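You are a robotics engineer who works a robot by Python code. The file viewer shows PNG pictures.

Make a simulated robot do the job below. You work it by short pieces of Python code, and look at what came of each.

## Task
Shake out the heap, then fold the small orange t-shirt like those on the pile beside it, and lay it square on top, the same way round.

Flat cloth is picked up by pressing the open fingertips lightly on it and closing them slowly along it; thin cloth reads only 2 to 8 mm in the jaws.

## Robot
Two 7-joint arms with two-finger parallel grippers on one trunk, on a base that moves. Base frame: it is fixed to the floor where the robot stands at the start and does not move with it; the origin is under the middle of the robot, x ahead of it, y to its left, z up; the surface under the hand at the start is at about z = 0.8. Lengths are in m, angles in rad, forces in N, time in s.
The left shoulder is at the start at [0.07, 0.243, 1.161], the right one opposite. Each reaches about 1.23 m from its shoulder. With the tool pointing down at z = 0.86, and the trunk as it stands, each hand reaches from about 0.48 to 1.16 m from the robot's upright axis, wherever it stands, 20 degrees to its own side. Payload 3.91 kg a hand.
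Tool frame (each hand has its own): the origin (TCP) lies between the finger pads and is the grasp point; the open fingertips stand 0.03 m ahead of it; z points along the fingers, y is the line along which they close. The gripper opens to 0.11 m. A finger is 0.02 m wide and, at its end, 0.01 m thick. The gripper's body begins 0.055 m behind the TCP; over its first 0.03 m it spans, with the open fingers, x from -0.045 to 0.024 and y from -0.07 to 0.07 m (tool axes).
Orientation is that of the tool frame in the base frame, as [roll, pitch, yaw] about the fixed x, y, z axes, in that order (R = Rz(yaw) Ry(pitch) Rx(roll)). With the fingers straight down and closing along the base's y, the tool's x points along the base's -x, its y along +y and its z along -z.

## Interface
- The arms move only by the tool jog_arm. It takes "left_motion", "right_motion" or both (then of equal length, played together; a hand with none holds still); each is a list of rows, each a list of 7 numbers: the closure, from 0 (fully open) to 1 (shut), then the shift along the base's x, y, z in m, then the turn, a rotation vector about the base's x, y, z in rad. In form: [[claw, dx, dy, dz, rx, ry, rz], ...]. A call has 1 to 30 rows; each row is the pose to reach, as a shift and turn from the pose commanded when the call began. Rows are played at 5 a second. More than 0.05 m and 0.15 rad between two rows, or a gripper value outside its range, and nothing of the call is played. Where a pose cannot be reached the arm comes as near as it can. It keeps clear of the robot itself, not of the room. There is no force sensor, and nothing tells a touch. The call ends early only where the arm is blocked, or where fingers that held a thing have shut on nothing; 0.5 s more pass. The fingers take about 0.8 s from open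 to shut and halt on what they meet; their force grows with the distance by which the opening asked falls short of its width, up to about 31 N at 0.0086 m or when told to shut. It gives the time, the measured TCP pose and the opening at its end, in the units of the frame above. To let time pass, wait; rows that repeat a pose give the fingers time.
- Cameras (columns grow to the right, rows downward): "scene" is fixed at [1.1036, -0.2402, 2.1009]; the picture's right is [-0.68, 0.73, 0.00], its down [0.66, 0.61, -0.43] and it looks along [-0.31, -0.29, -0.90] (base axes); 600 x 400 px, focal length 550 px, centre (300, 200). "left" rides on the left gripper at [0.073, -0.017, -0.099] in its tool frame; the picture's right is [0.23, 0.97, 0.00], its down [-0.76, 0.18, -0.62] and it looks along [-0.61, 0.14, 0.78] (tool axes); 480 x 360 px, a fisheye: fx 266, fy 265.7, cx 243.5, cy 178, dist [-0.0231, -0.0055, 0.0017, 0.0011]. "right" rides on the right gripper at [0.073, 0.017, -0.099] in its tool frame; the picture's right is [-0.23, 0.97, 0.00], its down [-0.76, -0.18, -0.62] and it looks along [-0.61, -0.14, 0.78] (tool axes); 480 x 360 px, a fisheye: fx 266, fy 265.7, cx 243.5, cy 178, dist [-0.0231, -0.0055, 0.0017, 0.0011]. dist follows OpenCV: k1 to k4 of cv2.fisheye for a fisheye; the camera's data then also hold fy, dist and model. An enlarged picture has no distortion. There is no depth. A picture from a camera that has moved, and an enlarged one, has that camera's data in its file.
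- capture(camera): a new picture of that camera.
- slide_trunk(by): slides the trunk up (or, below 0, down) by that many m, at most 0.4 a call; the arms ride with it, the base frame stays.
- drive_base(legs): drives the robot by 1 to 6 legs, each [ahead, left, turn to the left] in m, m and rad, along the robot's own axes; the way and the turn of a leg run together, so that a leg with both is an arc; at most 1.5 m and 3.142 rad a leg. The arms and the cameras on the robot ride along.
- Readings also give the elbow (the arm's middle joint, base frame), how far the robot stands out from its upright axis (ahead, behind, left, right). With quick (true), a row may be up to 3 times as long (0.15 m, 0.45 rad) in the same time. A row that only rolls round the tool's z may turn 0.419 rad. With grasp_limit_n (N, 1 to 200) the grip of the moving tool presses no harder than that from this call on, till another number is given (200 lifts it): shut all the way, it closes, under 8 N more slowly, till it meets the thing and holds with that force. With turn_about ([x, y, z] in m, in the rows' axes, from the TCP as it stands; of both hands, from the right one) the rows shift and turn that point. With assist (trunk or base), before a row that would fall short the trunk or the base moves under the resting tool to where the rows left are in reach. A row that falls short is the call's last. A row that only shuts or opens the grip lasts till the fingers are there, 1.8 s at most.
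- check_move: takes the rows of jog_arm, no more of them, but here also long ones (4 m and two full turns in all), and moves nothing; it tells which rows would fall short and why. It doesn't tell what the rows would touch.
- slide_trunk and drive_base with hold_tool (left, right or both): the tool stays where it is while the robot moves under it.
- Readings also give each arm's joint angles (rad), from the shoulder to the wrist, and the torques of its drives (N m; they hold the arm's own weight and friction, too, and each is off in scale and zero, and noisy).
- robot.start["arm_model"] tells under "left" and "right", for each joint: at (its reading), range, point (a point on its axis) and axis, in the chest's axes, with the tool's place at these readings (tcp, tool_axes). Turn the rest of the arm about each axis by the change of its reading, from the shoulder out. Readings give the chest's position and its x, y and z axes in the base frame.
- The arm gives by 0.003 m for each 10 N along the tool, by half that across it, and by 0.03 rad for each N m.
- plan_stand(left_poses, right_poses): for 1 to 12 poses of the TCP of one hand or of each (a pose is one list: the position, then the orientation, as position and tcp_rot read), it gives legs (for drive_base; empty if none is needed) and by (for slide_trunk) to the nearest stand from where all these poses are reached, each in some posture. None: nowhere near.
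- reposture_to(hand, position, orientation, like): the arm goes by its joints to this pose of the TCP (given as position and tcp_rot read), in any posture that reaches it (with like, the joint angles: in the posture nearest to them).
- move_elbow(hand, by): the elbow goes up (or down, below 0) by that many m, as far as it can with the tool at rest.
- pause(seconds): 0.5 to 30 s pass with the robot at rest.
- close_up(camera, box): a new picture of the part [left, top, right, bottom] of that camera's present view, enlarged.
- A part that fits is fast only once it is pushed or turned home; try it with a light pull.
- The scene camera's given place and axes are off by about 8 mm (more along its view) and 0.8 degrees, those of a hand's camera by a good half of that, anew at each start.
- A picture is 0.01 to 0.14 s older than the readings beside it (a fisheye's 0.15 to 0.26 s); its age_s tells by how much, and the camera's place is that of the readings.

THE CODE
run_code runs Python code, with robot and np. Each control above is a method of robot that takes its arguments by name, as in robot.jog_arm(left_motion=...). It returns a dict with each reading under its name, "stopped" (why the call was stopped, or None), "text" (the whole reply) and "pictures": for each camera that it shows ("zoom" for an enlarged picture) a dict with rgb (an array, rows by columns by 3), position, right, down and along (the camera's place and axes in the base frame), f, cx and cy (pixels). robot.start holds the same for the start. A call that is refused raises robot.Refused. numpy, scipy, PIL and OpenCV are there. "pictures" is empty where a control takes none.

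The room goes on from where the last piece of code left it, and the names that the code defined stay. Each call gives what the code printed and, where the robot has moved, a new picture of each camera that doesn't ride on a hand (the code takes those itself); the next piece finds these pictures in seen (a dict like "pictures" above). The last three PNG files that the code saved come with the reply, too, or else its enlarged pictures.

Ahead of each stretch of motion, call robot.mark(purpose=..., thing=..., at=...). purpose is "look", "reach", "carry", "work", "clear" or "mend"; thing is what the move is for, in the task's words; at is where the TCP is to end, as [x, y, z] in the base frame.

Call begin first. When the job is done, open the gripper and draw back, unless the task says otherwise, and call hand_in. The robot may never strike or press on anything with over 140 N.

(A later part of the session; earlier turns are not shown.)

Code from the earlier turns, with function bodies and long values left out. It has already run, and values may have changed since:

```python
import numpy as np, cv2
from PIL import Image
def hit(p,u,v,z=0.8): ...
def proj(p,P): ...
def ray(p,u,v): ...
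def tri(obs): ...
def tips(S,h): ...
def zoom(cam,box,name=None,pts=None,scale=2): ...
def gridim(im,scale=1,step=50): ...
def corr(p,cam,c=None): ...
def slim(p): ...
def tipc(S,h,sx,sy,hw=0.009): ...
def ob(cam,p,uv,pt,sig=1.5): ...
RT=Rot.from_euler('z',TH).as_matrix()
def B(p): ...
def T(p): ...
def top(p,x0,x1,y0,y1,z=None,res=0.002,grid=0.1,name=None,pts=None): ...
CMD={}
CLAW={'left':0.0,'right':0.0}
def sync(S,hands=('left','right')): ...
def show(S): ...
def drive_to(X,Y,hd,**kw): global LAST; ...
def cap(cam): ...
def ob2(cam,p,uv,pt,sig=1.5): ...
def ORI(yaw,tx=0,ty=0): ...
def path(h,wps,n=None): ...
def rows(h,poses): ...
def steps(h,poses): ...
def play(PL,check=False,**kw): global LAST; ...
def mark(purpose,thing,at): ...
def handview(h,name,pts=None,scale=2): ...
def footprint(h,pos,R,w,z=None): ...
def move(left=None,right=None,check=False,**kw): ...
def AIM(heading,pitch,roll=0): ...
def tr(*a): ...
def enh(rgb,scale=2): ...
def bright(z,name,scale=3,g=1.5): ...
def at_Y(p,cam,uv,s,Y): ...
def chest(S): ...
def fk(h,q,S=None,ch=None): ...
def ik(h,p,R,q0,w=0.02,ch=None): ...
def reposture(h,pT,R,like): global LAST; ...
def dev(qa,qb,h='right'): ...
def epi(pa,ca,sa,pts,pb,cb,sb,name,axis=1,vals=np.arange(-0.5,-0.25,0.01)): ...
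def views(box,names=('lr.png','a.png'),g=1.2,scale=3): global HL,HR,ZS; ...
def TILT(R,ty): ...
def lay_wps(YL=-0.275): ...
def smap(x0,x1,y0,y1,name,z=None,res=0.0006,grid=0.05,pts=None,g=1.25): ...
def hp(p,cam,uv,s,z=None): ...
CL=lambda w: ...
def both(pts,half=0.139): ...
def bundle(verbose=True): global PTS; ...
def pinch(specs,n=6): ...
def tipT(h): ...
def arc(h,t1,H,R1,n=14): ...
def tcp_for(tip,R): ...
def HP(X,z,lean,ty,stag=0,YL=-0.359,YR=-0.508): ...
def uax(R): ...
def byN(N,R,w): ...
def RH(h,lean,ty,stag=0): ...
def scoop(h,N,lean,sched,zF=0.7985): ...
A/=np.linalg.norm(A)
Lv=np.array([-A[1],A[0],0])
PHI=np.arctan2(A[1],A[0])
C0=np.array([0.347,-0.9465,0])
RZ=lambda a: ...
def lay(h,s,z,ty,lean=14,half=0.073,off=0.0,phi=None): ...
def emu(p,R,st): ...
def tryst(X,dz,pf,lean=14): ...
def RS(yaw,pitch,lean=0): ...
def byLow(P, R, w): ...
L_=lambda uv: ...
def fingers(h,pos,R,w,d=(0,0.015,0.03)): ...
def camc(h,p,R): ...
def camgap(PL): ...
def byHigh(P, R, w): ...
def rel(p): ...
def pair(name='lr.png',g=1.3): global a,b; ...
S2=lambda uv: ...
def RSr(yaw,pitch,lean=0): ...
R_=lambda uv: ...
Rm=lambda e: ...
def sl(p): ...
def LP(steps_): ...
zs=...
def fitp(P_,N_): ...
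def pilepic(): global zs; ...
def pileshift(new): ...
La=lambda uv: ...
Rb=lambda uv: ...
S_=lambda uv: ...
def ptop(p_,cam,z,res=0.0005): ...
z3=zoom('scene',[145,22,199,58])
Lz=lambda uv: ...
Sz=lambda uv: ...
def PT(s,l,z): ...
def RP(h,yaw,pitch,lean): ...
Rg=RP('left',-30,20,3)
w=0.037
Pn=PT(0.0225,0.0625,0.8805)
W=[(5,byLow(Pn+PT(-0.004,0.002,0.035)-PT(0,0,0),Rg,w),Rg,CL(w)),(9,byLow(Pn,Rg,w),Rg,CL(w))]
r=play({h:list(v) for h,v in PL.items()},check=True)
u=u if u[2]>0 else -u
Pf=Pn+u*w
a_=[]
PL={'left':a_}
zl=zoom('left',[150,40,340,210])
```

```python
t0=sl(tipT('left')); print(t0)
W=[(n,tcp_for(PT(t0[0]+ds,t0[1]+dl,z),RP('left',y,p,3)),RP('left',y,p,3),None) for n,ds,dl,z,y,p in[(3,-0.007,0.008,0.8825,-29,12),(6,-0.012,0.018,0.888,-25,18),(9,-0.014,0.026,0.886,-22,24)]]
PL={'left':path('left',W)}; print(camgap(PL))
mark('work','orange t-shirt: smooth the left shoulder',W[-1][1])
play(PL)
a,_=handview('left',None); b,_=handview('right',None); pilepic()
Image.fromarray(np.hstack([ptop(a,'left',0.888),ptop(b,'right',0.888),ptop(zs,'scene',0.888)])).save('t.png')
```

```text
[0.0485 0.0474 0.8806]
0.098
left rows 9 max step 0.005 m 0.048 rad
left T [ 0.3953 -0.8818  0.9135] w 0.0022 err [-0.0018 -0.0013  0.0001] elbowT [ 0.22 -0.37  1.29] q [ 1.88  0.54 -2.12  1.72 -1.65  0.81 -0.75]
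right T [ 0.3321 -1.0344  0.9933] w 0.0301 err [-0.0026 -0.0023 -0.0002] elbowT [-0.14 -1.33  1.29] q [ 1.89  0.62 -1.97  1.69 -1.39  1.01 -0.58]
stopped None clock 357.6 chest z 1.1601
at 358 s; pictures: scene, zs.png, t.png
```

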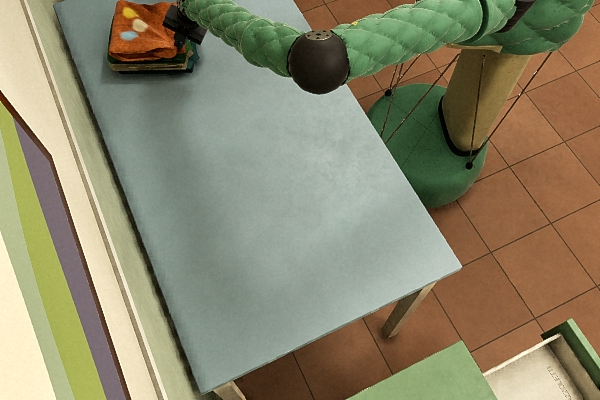

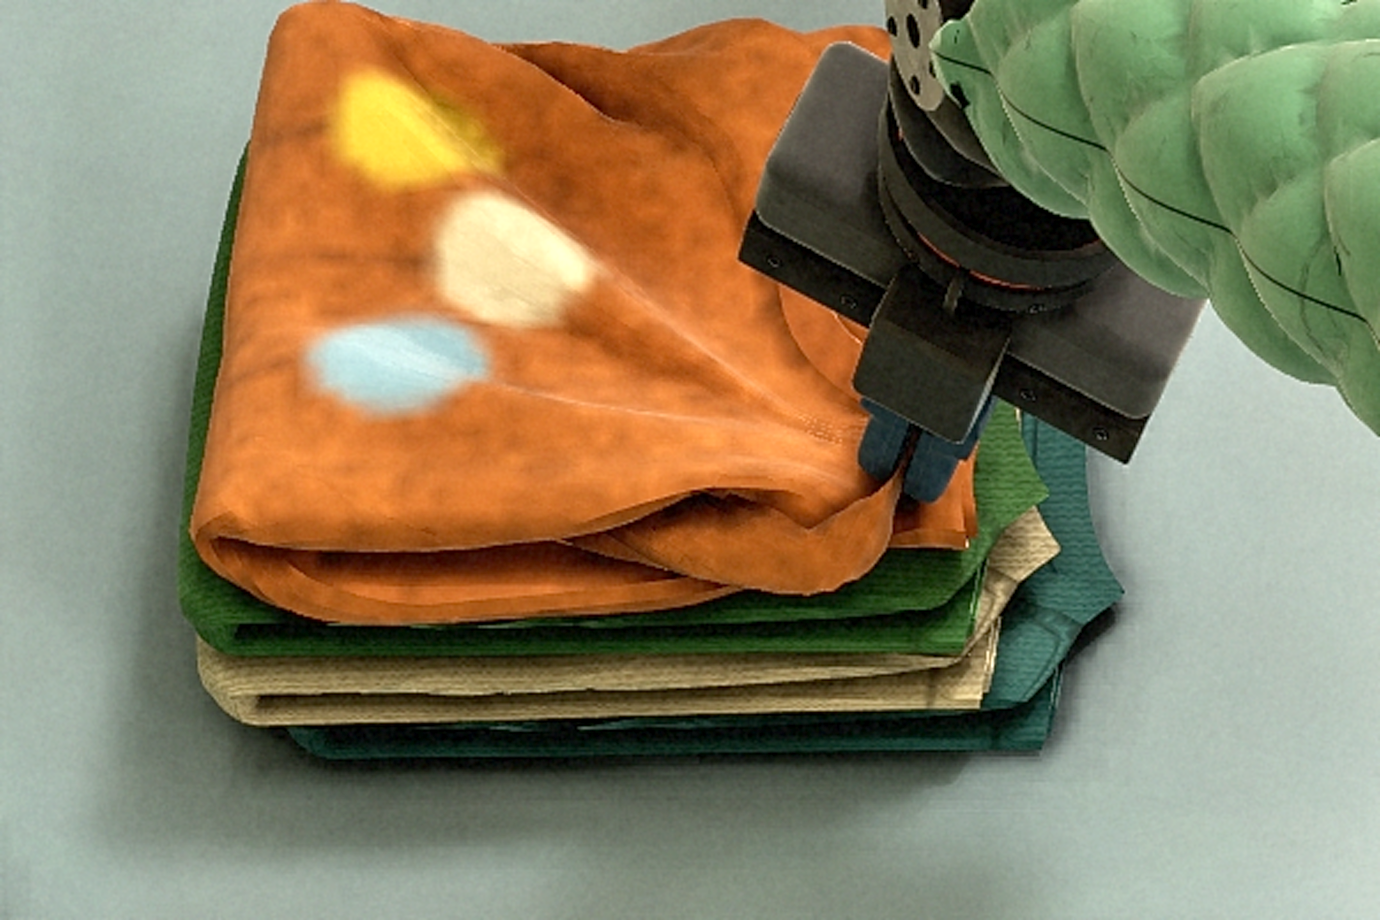

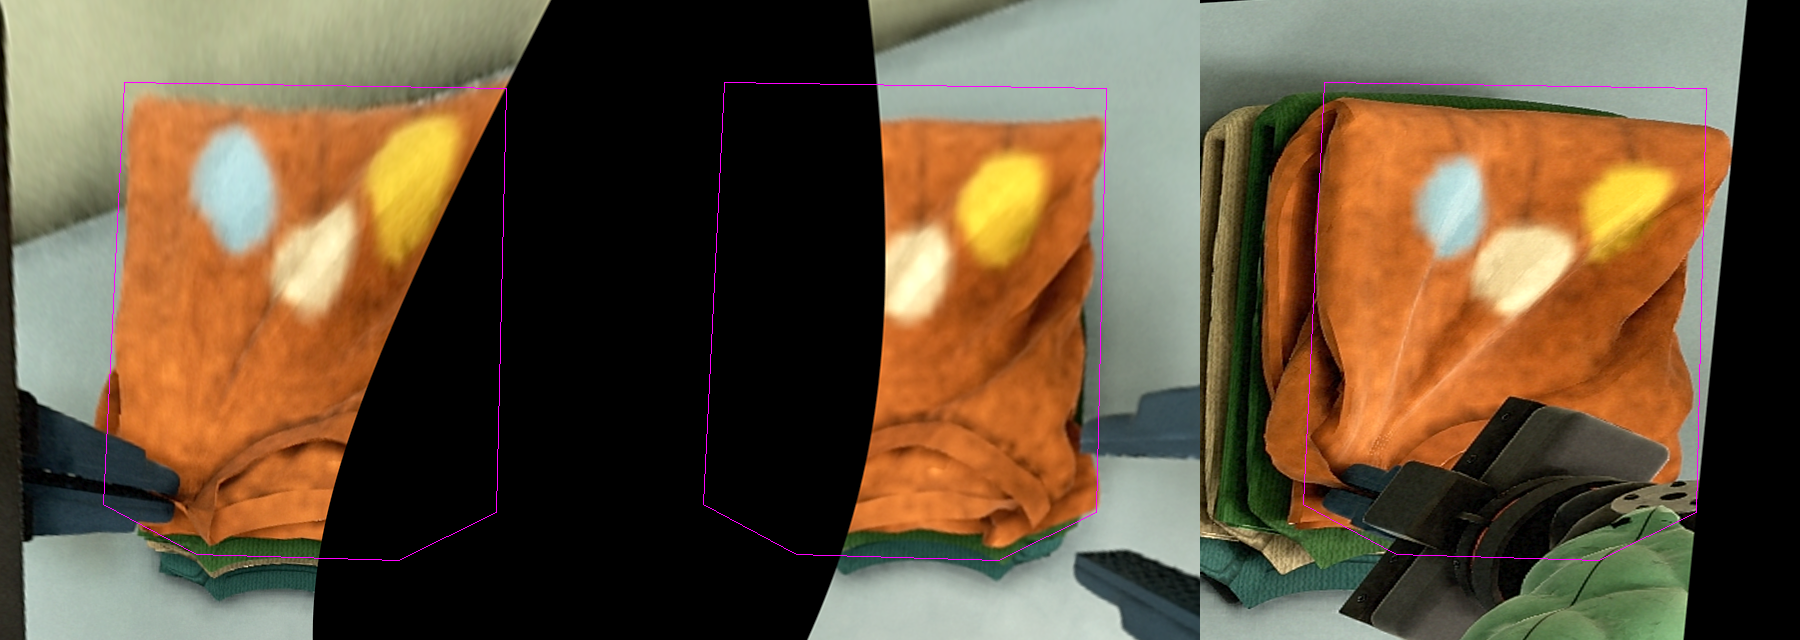

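```python
zr=zoom('right',[170,20,340,160]); bright(zr,'zr.png',2,1.25)
pair(g=1.15)
zl=zoom('left',[170,0,330,110]); bright(zl,'zl.png',2,1.25)
```

```text
at 361 s; pictures: zr.png, lr.png, zl.png
```

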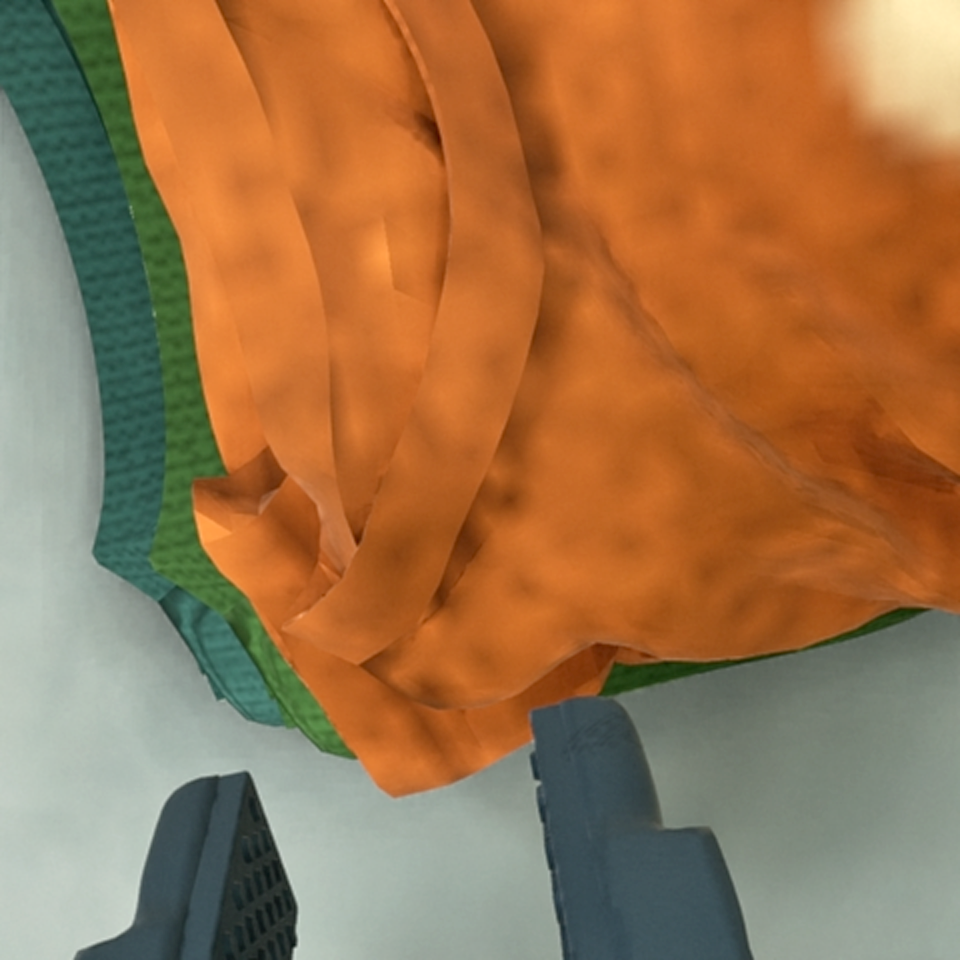

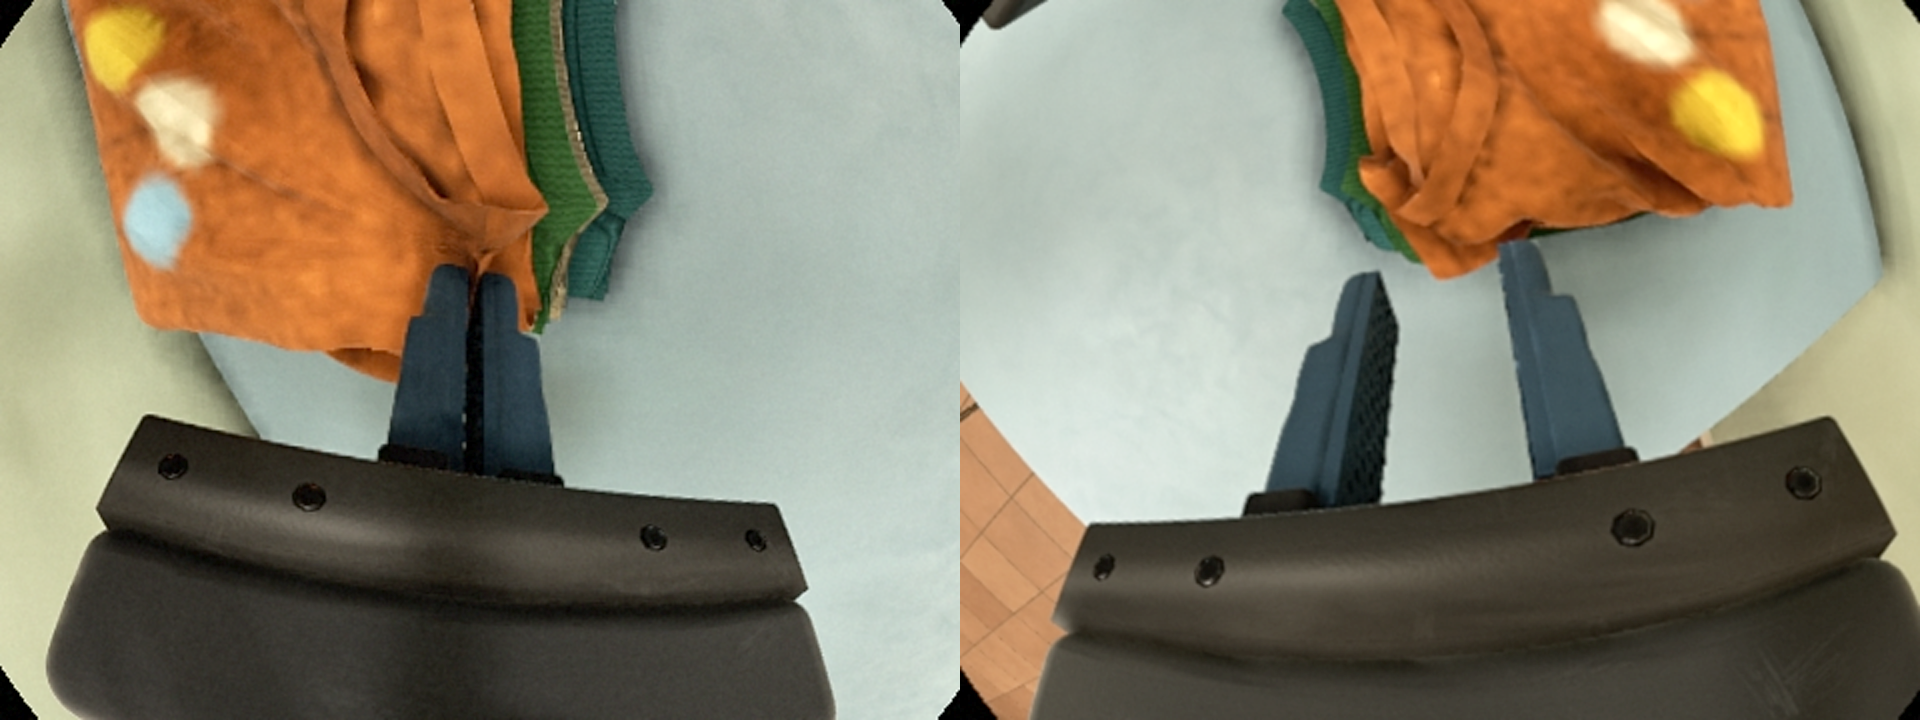

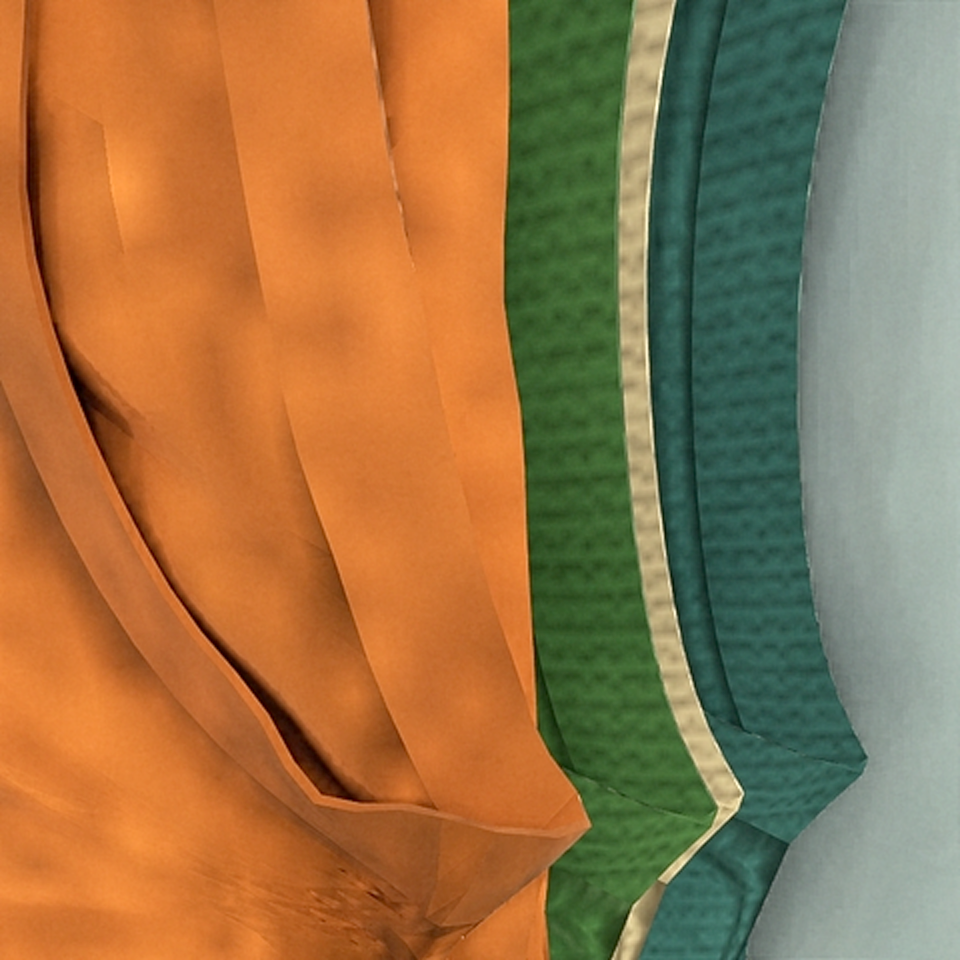

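```python
zr0=zr
print([sl(hp(zr,'right',(283,628),2,z)) for z in (0.875,0.885)],[sl(hp(zr,'right',(360,663),2,z)) for z in (0.875,0.885)],[sl(hp(zr,'right',(470,708),2,z)) for z in (0.875,0.885)])
Rg=RP('right',5,14,11); w=0.036
t0=sl(tipT('left')); Rl=RP('left',-22,26,7)
PL={'right':path('right',[(6,byLow(PT(0.016,-0.074,0.906),Rg,w),Rg,CL(w))]),'left':path('left',[(5,tcp_for(PT(t0[0]+0.003,t0[1]-0.003,0.887),Rl),Rl,None)])}
print(camgap(PL))
r=play({h:list(v) for h,v in PL.items()},check=True)
if 'every row' in r['text'] and camgap(PL)>0.055:
    mark('reach','orange t-shirt: right shoulder, to smooth it',byLow(PT(0.016,-0.074,0.88),Rg,w))
    play(PL)
    zr=zoom('right',[150,30,340,200]); bright(zr,'zr.png',2,1.35)
```

```text
[array([ 0.0166, -0.0682,  0.875 ]), array([ 0.0163, -0.067 ,  0.885 ])] [array([ 0.0283, -0.0775,  0.875 ]), array([ 0.0275, -0.0759,  0.885 ])] [array([ 0.046 , -0.0905,  0.875 ]), array([ 0.0445, -0.0883,  0.885 ])]
0.076
right rows 6 max step 0.013 m 0.023 rad
left rows 6 max step 0.001 m 0.022 rad
every row is in reach
right rows 6 max step 0.013 m 0.023 rad
left rows 6 max step 0.001 m 0.022 rad
left T [ 0.3978 -0.8839  0.9142] w 0.0022 err [-0.0019 -0.0017  0.0004] elbowT [ 0.22 -0.36  1.27] q [ 1.85  0.57 -2.09  1.71 -1.63  0.76 -0.8 ]
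right T [ 0.3442 -1.0325  0.938 ] w 0.0358 err [-0.002  -0.0022 -0.0009] elbowT [-0.12 -1.32  1.27] q [ 1.84  0.58 -2.01  1.66 -1.46  0.96 -0.64]
stopped None clock 362.7 chest z 1.1599
at 363 s; pictures: scene, zr.png
```

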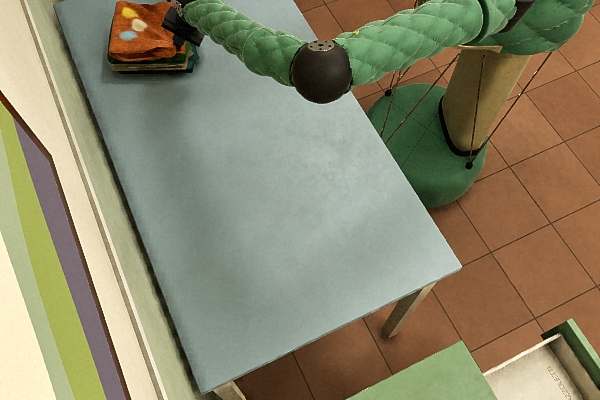

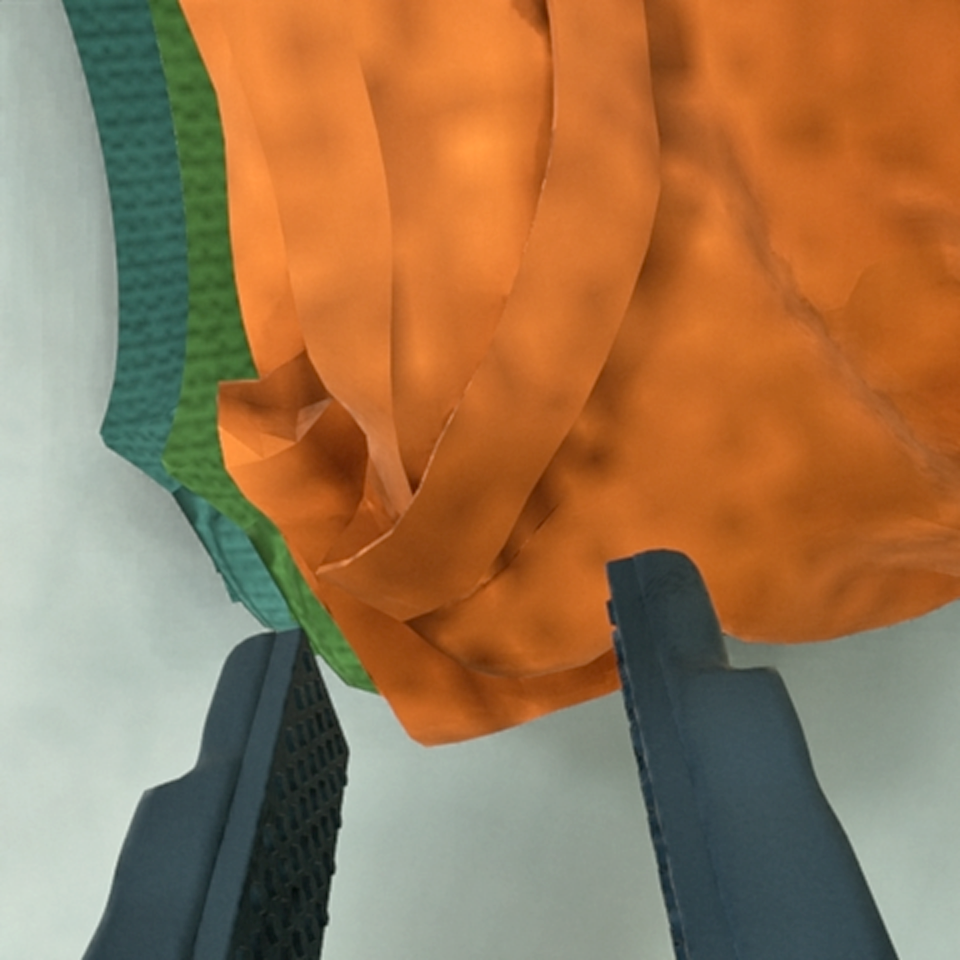

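```python
for nm,u0,u1 in [('tip',(283,628),(316,573)),('base',(360,663),(405,621)),('hem corner',(395,797),(426,745)),('flap',(192,480),(218,382)),('green tip',(151,562),(163,463)),('cross',(357,540),(413,494))]:
    p,e=tr((zr0,'right',2,u0),(zr,'right',2,u1)); print(nm,sl(p),e)
```

```text
tip [ 0.0171 -0.0677  0.883 ] [0.0004 0.0004]
base [ 0.0275 -0.0757  0.887 ] [0.0004 0.0004]
hem corner [ 0.0312 -0.1094  0.853 ] [0.0004 0.0004]
flap [ 0.0089 -0.042   0.862 ] [0.0005 0.0005]
green tip [-0.0038 -0.054   0.838 ] [0.0004 0.0004]
cross [ 0.0294 -0.0547  0.905 ] [0.0001 0.0001]
at 363 s; pictures: none, as the robot has not moved
```

```python
Rg=RP('right',5,12,9); w=0.038
Pn=PT(0.0125,-0.0715,0.8805); u=(RT.T@Rg)[:,1]; u=u if u[2]>0 else -u; Pf=Pn+u*w
a_=path('right',[(4,byLow(Pn,Rg,w),Rg,CL(w))])
for w_,pt,z in [(0.034,10,0.885),(0.028,9,0.883),(0.022,9,0.882),(0.016,9,0.8815),(0.010,9,0.881),(0.004,9,0.881),(0,9,0.881),(0,9,0.881),(0,9,0.881)]:
    R=RP('right',5,pt,9); a_.append((B(byHigh([Pf[0],Pf[1],z],R,max(w_,0.005))),R,CL(w_)))
PL={'right':a_}; print(camgap(PL))
r=play({h:list(v) for h,v in PL.items()},check=True)
if 'every row' in r['text'] and camgap(PL)>0.055:
    play(PL)
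    zr=zoom('right',[150,30,340,200]); bright(zr,'zr.png',2,1.35); pilepic()
```

```text
0.064
right rows 13 max step 0.009 m 0.035 rad
every row is in reach
right rows 13 max step 0.009 m 0.035 rad
left T [ 0.398  -0.8838  0.9142] w 0.0022 err [-0.0017 -0.0016  0.0004] elbowT [ 0.22 -0.36  1.27] q [ 1.85  0.57 -2.09  1.71 -1.63  0.76 -0.8 ]
right T [ 0.3606 -1.0337  0.9097] w 0.0026 err [-0.0027 -0.0026 -0.0002] elbowT [-0.1  -1.3   1.25] q [ 1.8   0.53 -2.01  1.56 -1.39  1.02 -0.7 ]
stopped None clock 365.7 chest z 1.1595
at 366 s; pictures: scene, zr.png, zs.png
```

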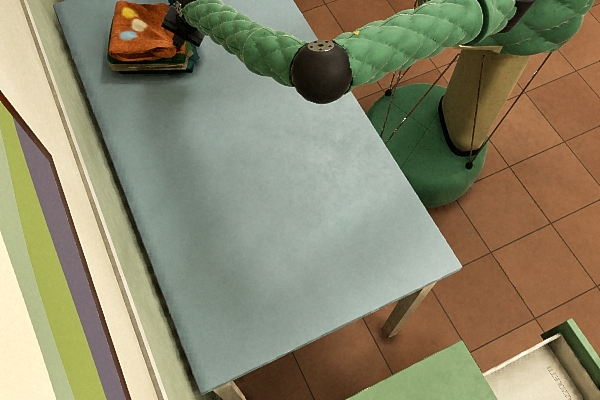

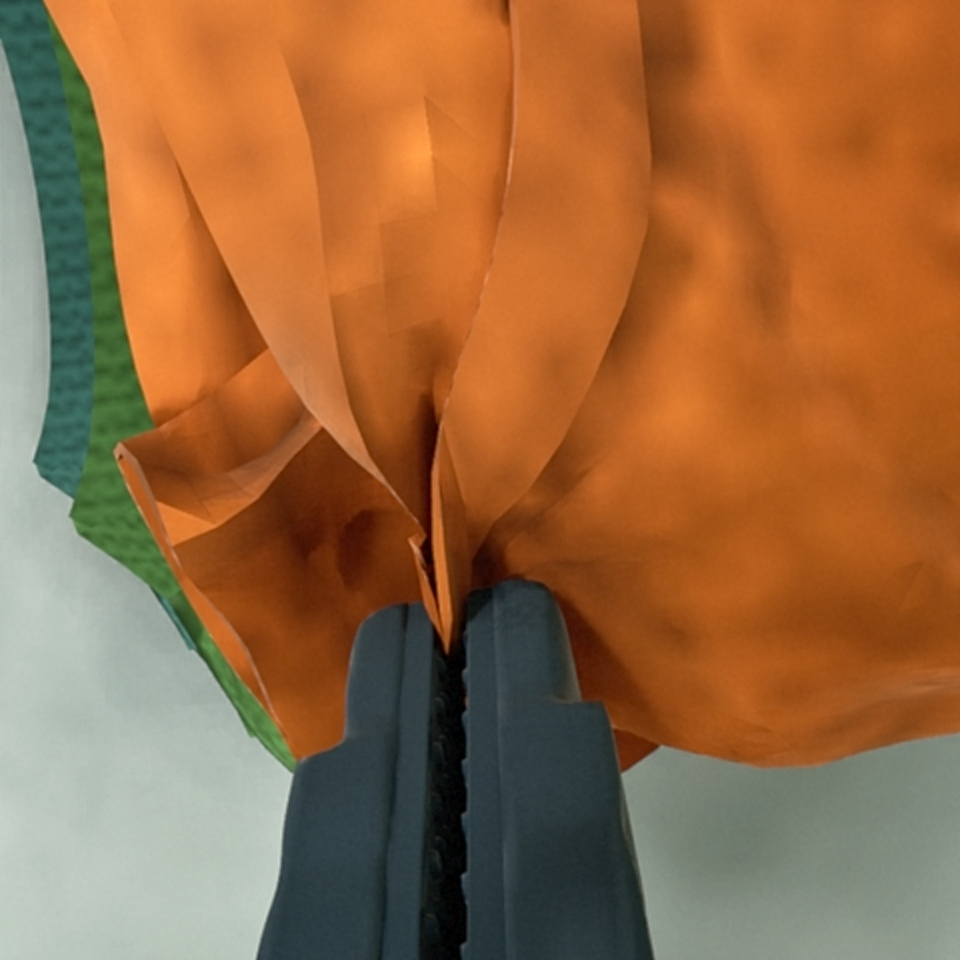

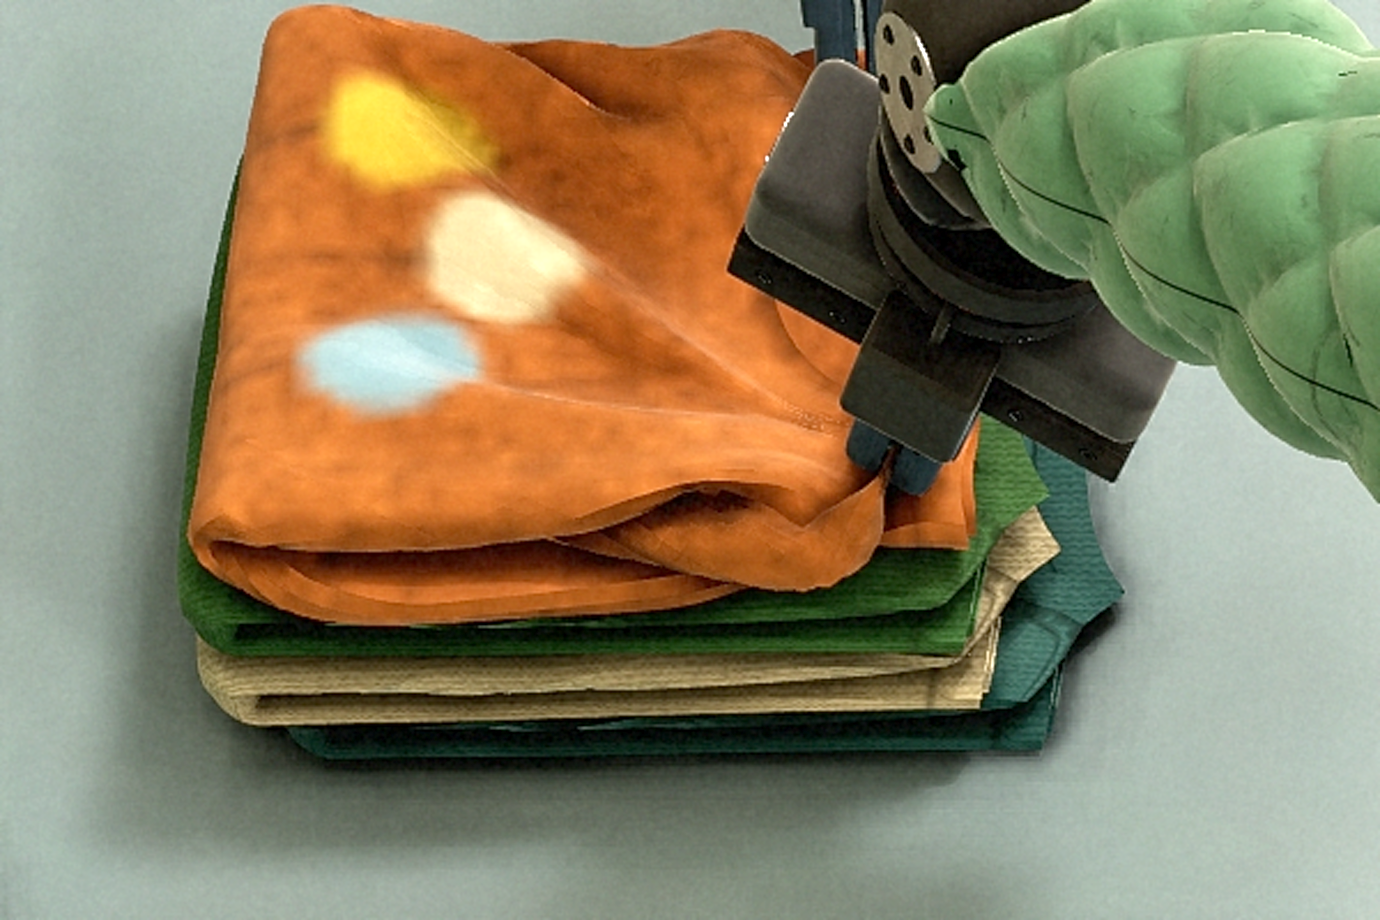

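```python
tr_=sl(tipT('right')); tl_=sl(tipT('left')); print(tr_,tl_)
Wr=[(n,tcp_for(PT(tr_[0]+ds,tr_[1]+dl,z),RP('right',y,p,l)),RP('right',y,p,l),None) for n,ds,dl,z,y,p,l in[(4,-0.008,0.001,0.897,4,11,13),(9,-0.019,0.002,0.889,2,15,16)]]
Rl=RP('left',-20,28,11)
Wl=[(4,tcp_for(PT(tl_[0],tl_[1]-0.001,0.896),Rl),Rl,None),(9,tcp_for(PT(tl_[0],tl_[1]-0.002,0.886),Rl),Rl,None)]
PL={'right':path('right',Wr),'left':path('left',Wl)}; print(camgap(PL))
r=play({h:list(v) for h,v in PL.items()},check=True)
if 'every row' in r['text'] and camgap(PL)>0.055:
    mark('work','orange t-shirt: smooth the top by both shoulders',Wr[-1][1])
    play(PL)
    pair(g=1.15); pilepic()
    Image.fromarray(np.hstack([ptop(a,'left',0.888),ptop(b,'right',0.888),ptop(zs,'scene',0.888)])).save('t.png')
```

```text
[ 0.0471 -0.0685  0.8806] [0.0375 0.0704 0.887 ]
0.079
right rows 9 max step 0.006 m 0.024 rad
left rows 9 max step 0.003 m 0.024 rad
every row is in reach
right rows 9 max step 0.006 m 0.024 rad
left rows 9 max step 0.003 m 0.024 rad
left T [ 0.3975 -0.8834  0.9128] w 0.0022 err [-0.0017 -0.0012  0.0008] elbowT [ 0.22 -0.34  1.26] q [ 1.83  0.6  -2.07  1.72 -1.63  0.71 -0.79]
right T [ 0.3397 -1.0269  0.9163] w 0.0026 err [-0.0023 -0.0021 -0.0006] elbowT [-0.13 -1.33  1.25] q [ 1.8   0.61 -2.    1.68 -1.49  0.87 -0.58]
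stopped None clock 367.9 chest z 1.1595
at 368 s; pictures: scene, lr.png, zs.png, t.png
```

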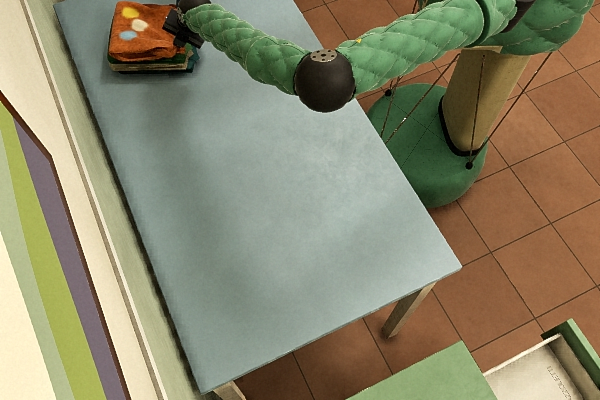

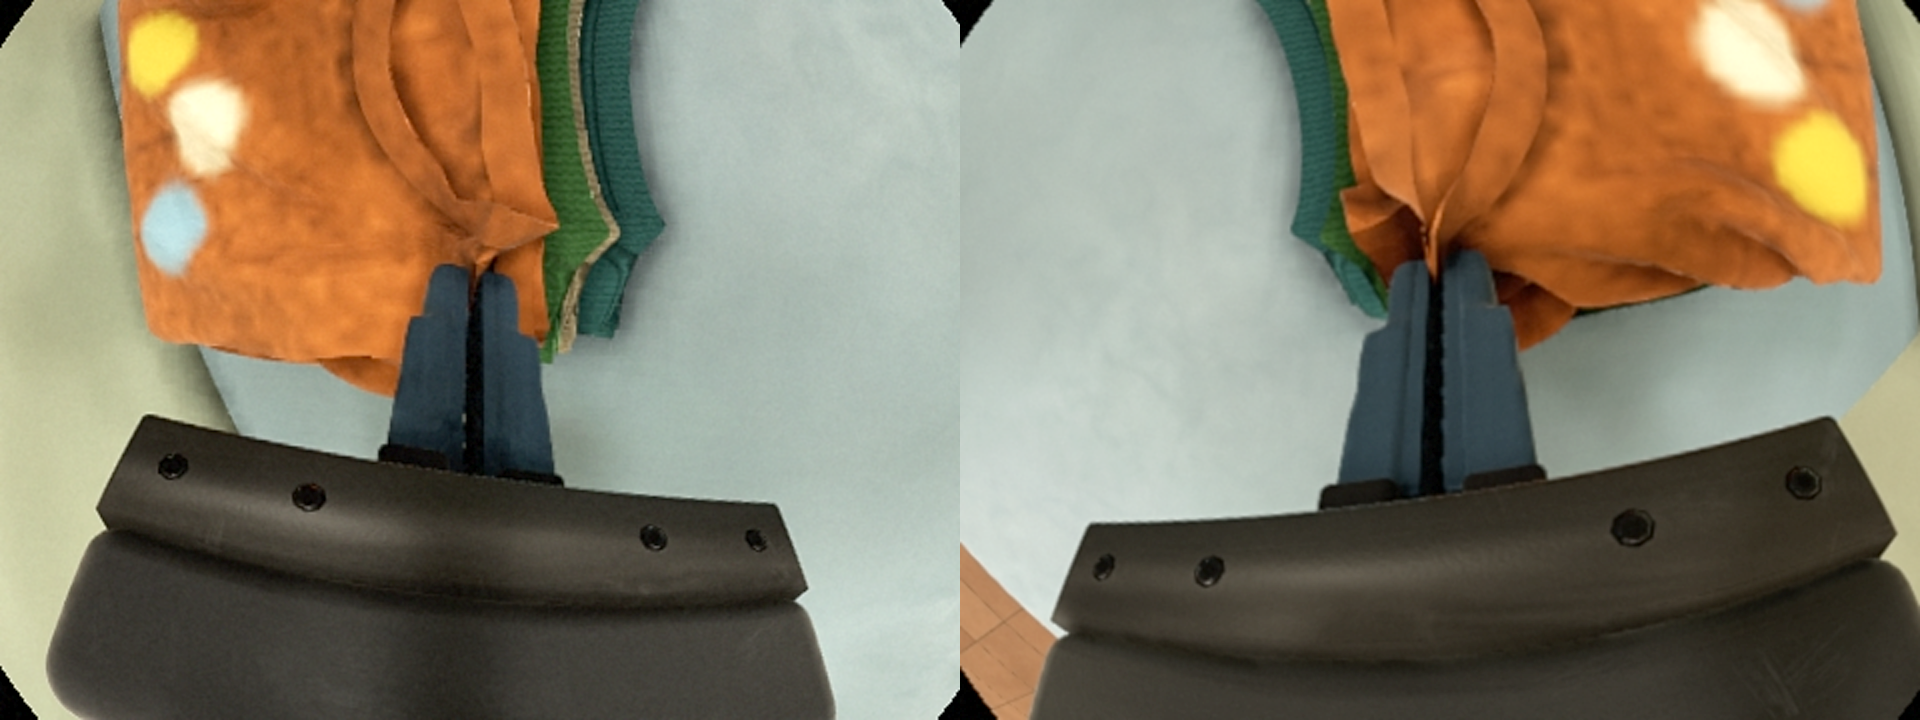

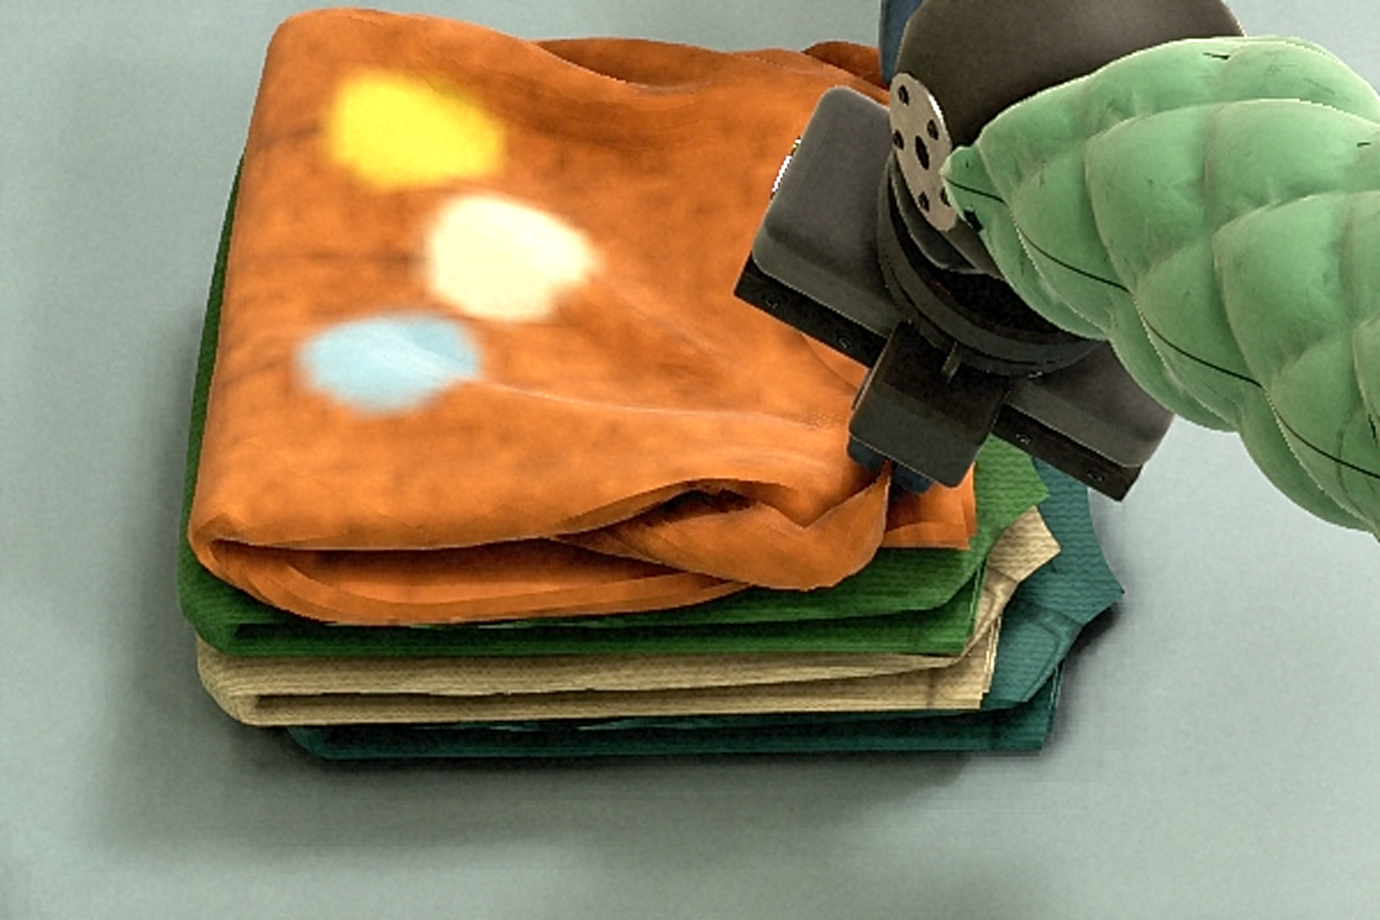

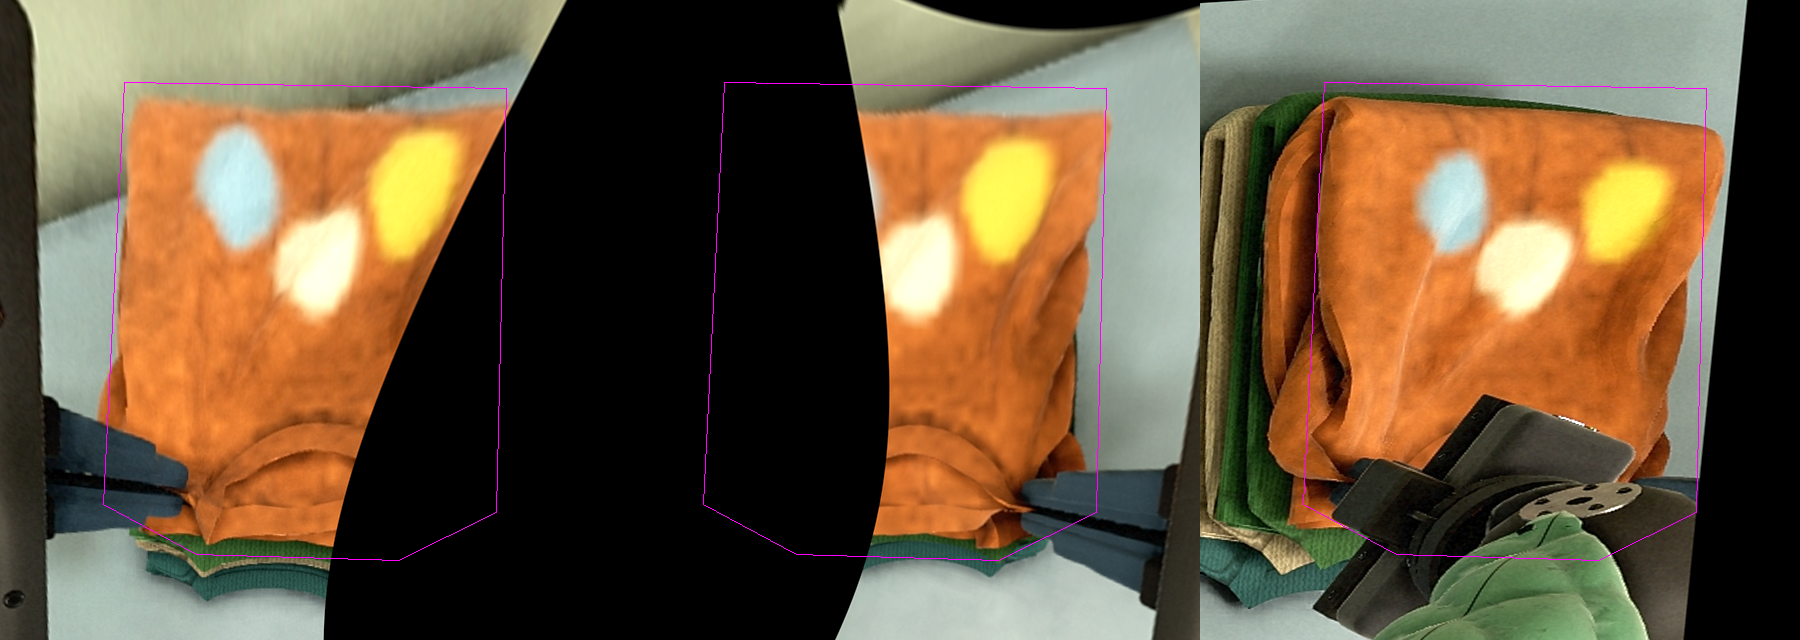

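```python
PL={}
for h,yaw,pt,ln in(('left',-20,28,11),('right',2,15,16)):
    R=CMD[h][1]; u=(RT.T@R)[:,1]; u=u if u[2]>0 else -u; Pf=tipT(h)+u*0.0012
    a_=[(B(byHigh(Pf+[0,0,dz],R,w_)),R,CL(w_)) for w_,dz in[(0.008,0.001),(0.015,0.004),(0.022,0.007),(0.027,0.010),(0.028,0.014)]]
    PL[h]=a_
r=play({h:list(v) for h,v in PL.items()},check=True); print(camgap(PL))
if 'every row' in r['text']:
    for h in PL:
        keep=(CMD[h],CLAW[h]); CMD[h]=PL[h][-1][:2]; CLAW[h]=PL[h][-1][2]; t=sl(tipT(h)); sg=1 if h=='left' else -1
        R1=RP(h,0,15,14)
        PL[h]=PL[h]+path(h,[(3,tcp_for(PT(t[0]-0.008,t[1]+sg*0.003,0.93),CMD[h][1]),None,None),(8,tcp_for(PT(0.0,sg*0.085,1.02),R1),R1,CL(0.05))])
        CMD[h],CLAW[h]=keep
    print(camgap(PL))
    r=play({h:list(v) for h,v in PL.items()},check=True)
    if 'every row' in r['text'] and camgap(PL)>0.055:
        mark('clear','folded orange t-shirt',T(PL['right'][-1][0]))
        play(PL)
        pair(g=1.15); pilepic()
        Image.fromarray(np.hstack([ptop(a,'left',0.888),ptop(b,'right',0.888),ptop(zs,'scene',0.888)])).save('t.png')
```

```text
left rows 5 max step 0.004 m 0.000 rad
right rows 5 max step 0.004 m 0.000 rad
every row is in reach
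0.079
0.079
left rows 13 max step 0.024 m 0.119 rad
right rows 13 max step 0.024 m 0.016 rad
every row is in reach
left rows 13 max step 0.024 m 0.119 rad
right rows 13 max step 0.024 m 0.016 rad
left T [ 0.3701 -0.8594  1.0481] w 0.0502 err [-0.002  -0.0016 -0.    ] elbowT [ 0.19 -0.33  1.34] q [ 2.01  0.61 -2.02  1.76 -1.36  0.98 -0.55]
right T [ 0.3073 -1.0338  1.0477] w 0.0496 err [-0.0022 -0.0025 -0.0004] elbowT [-0.17 -1.34  1.32] q [ 1.97  0.66 -1.97  1.77 -1.4   1.02 -0.54]
stopped None clock 371.1 chest z 1.1604
at 371 s; pictures: scene, lr.png, zs.png, t.png
```

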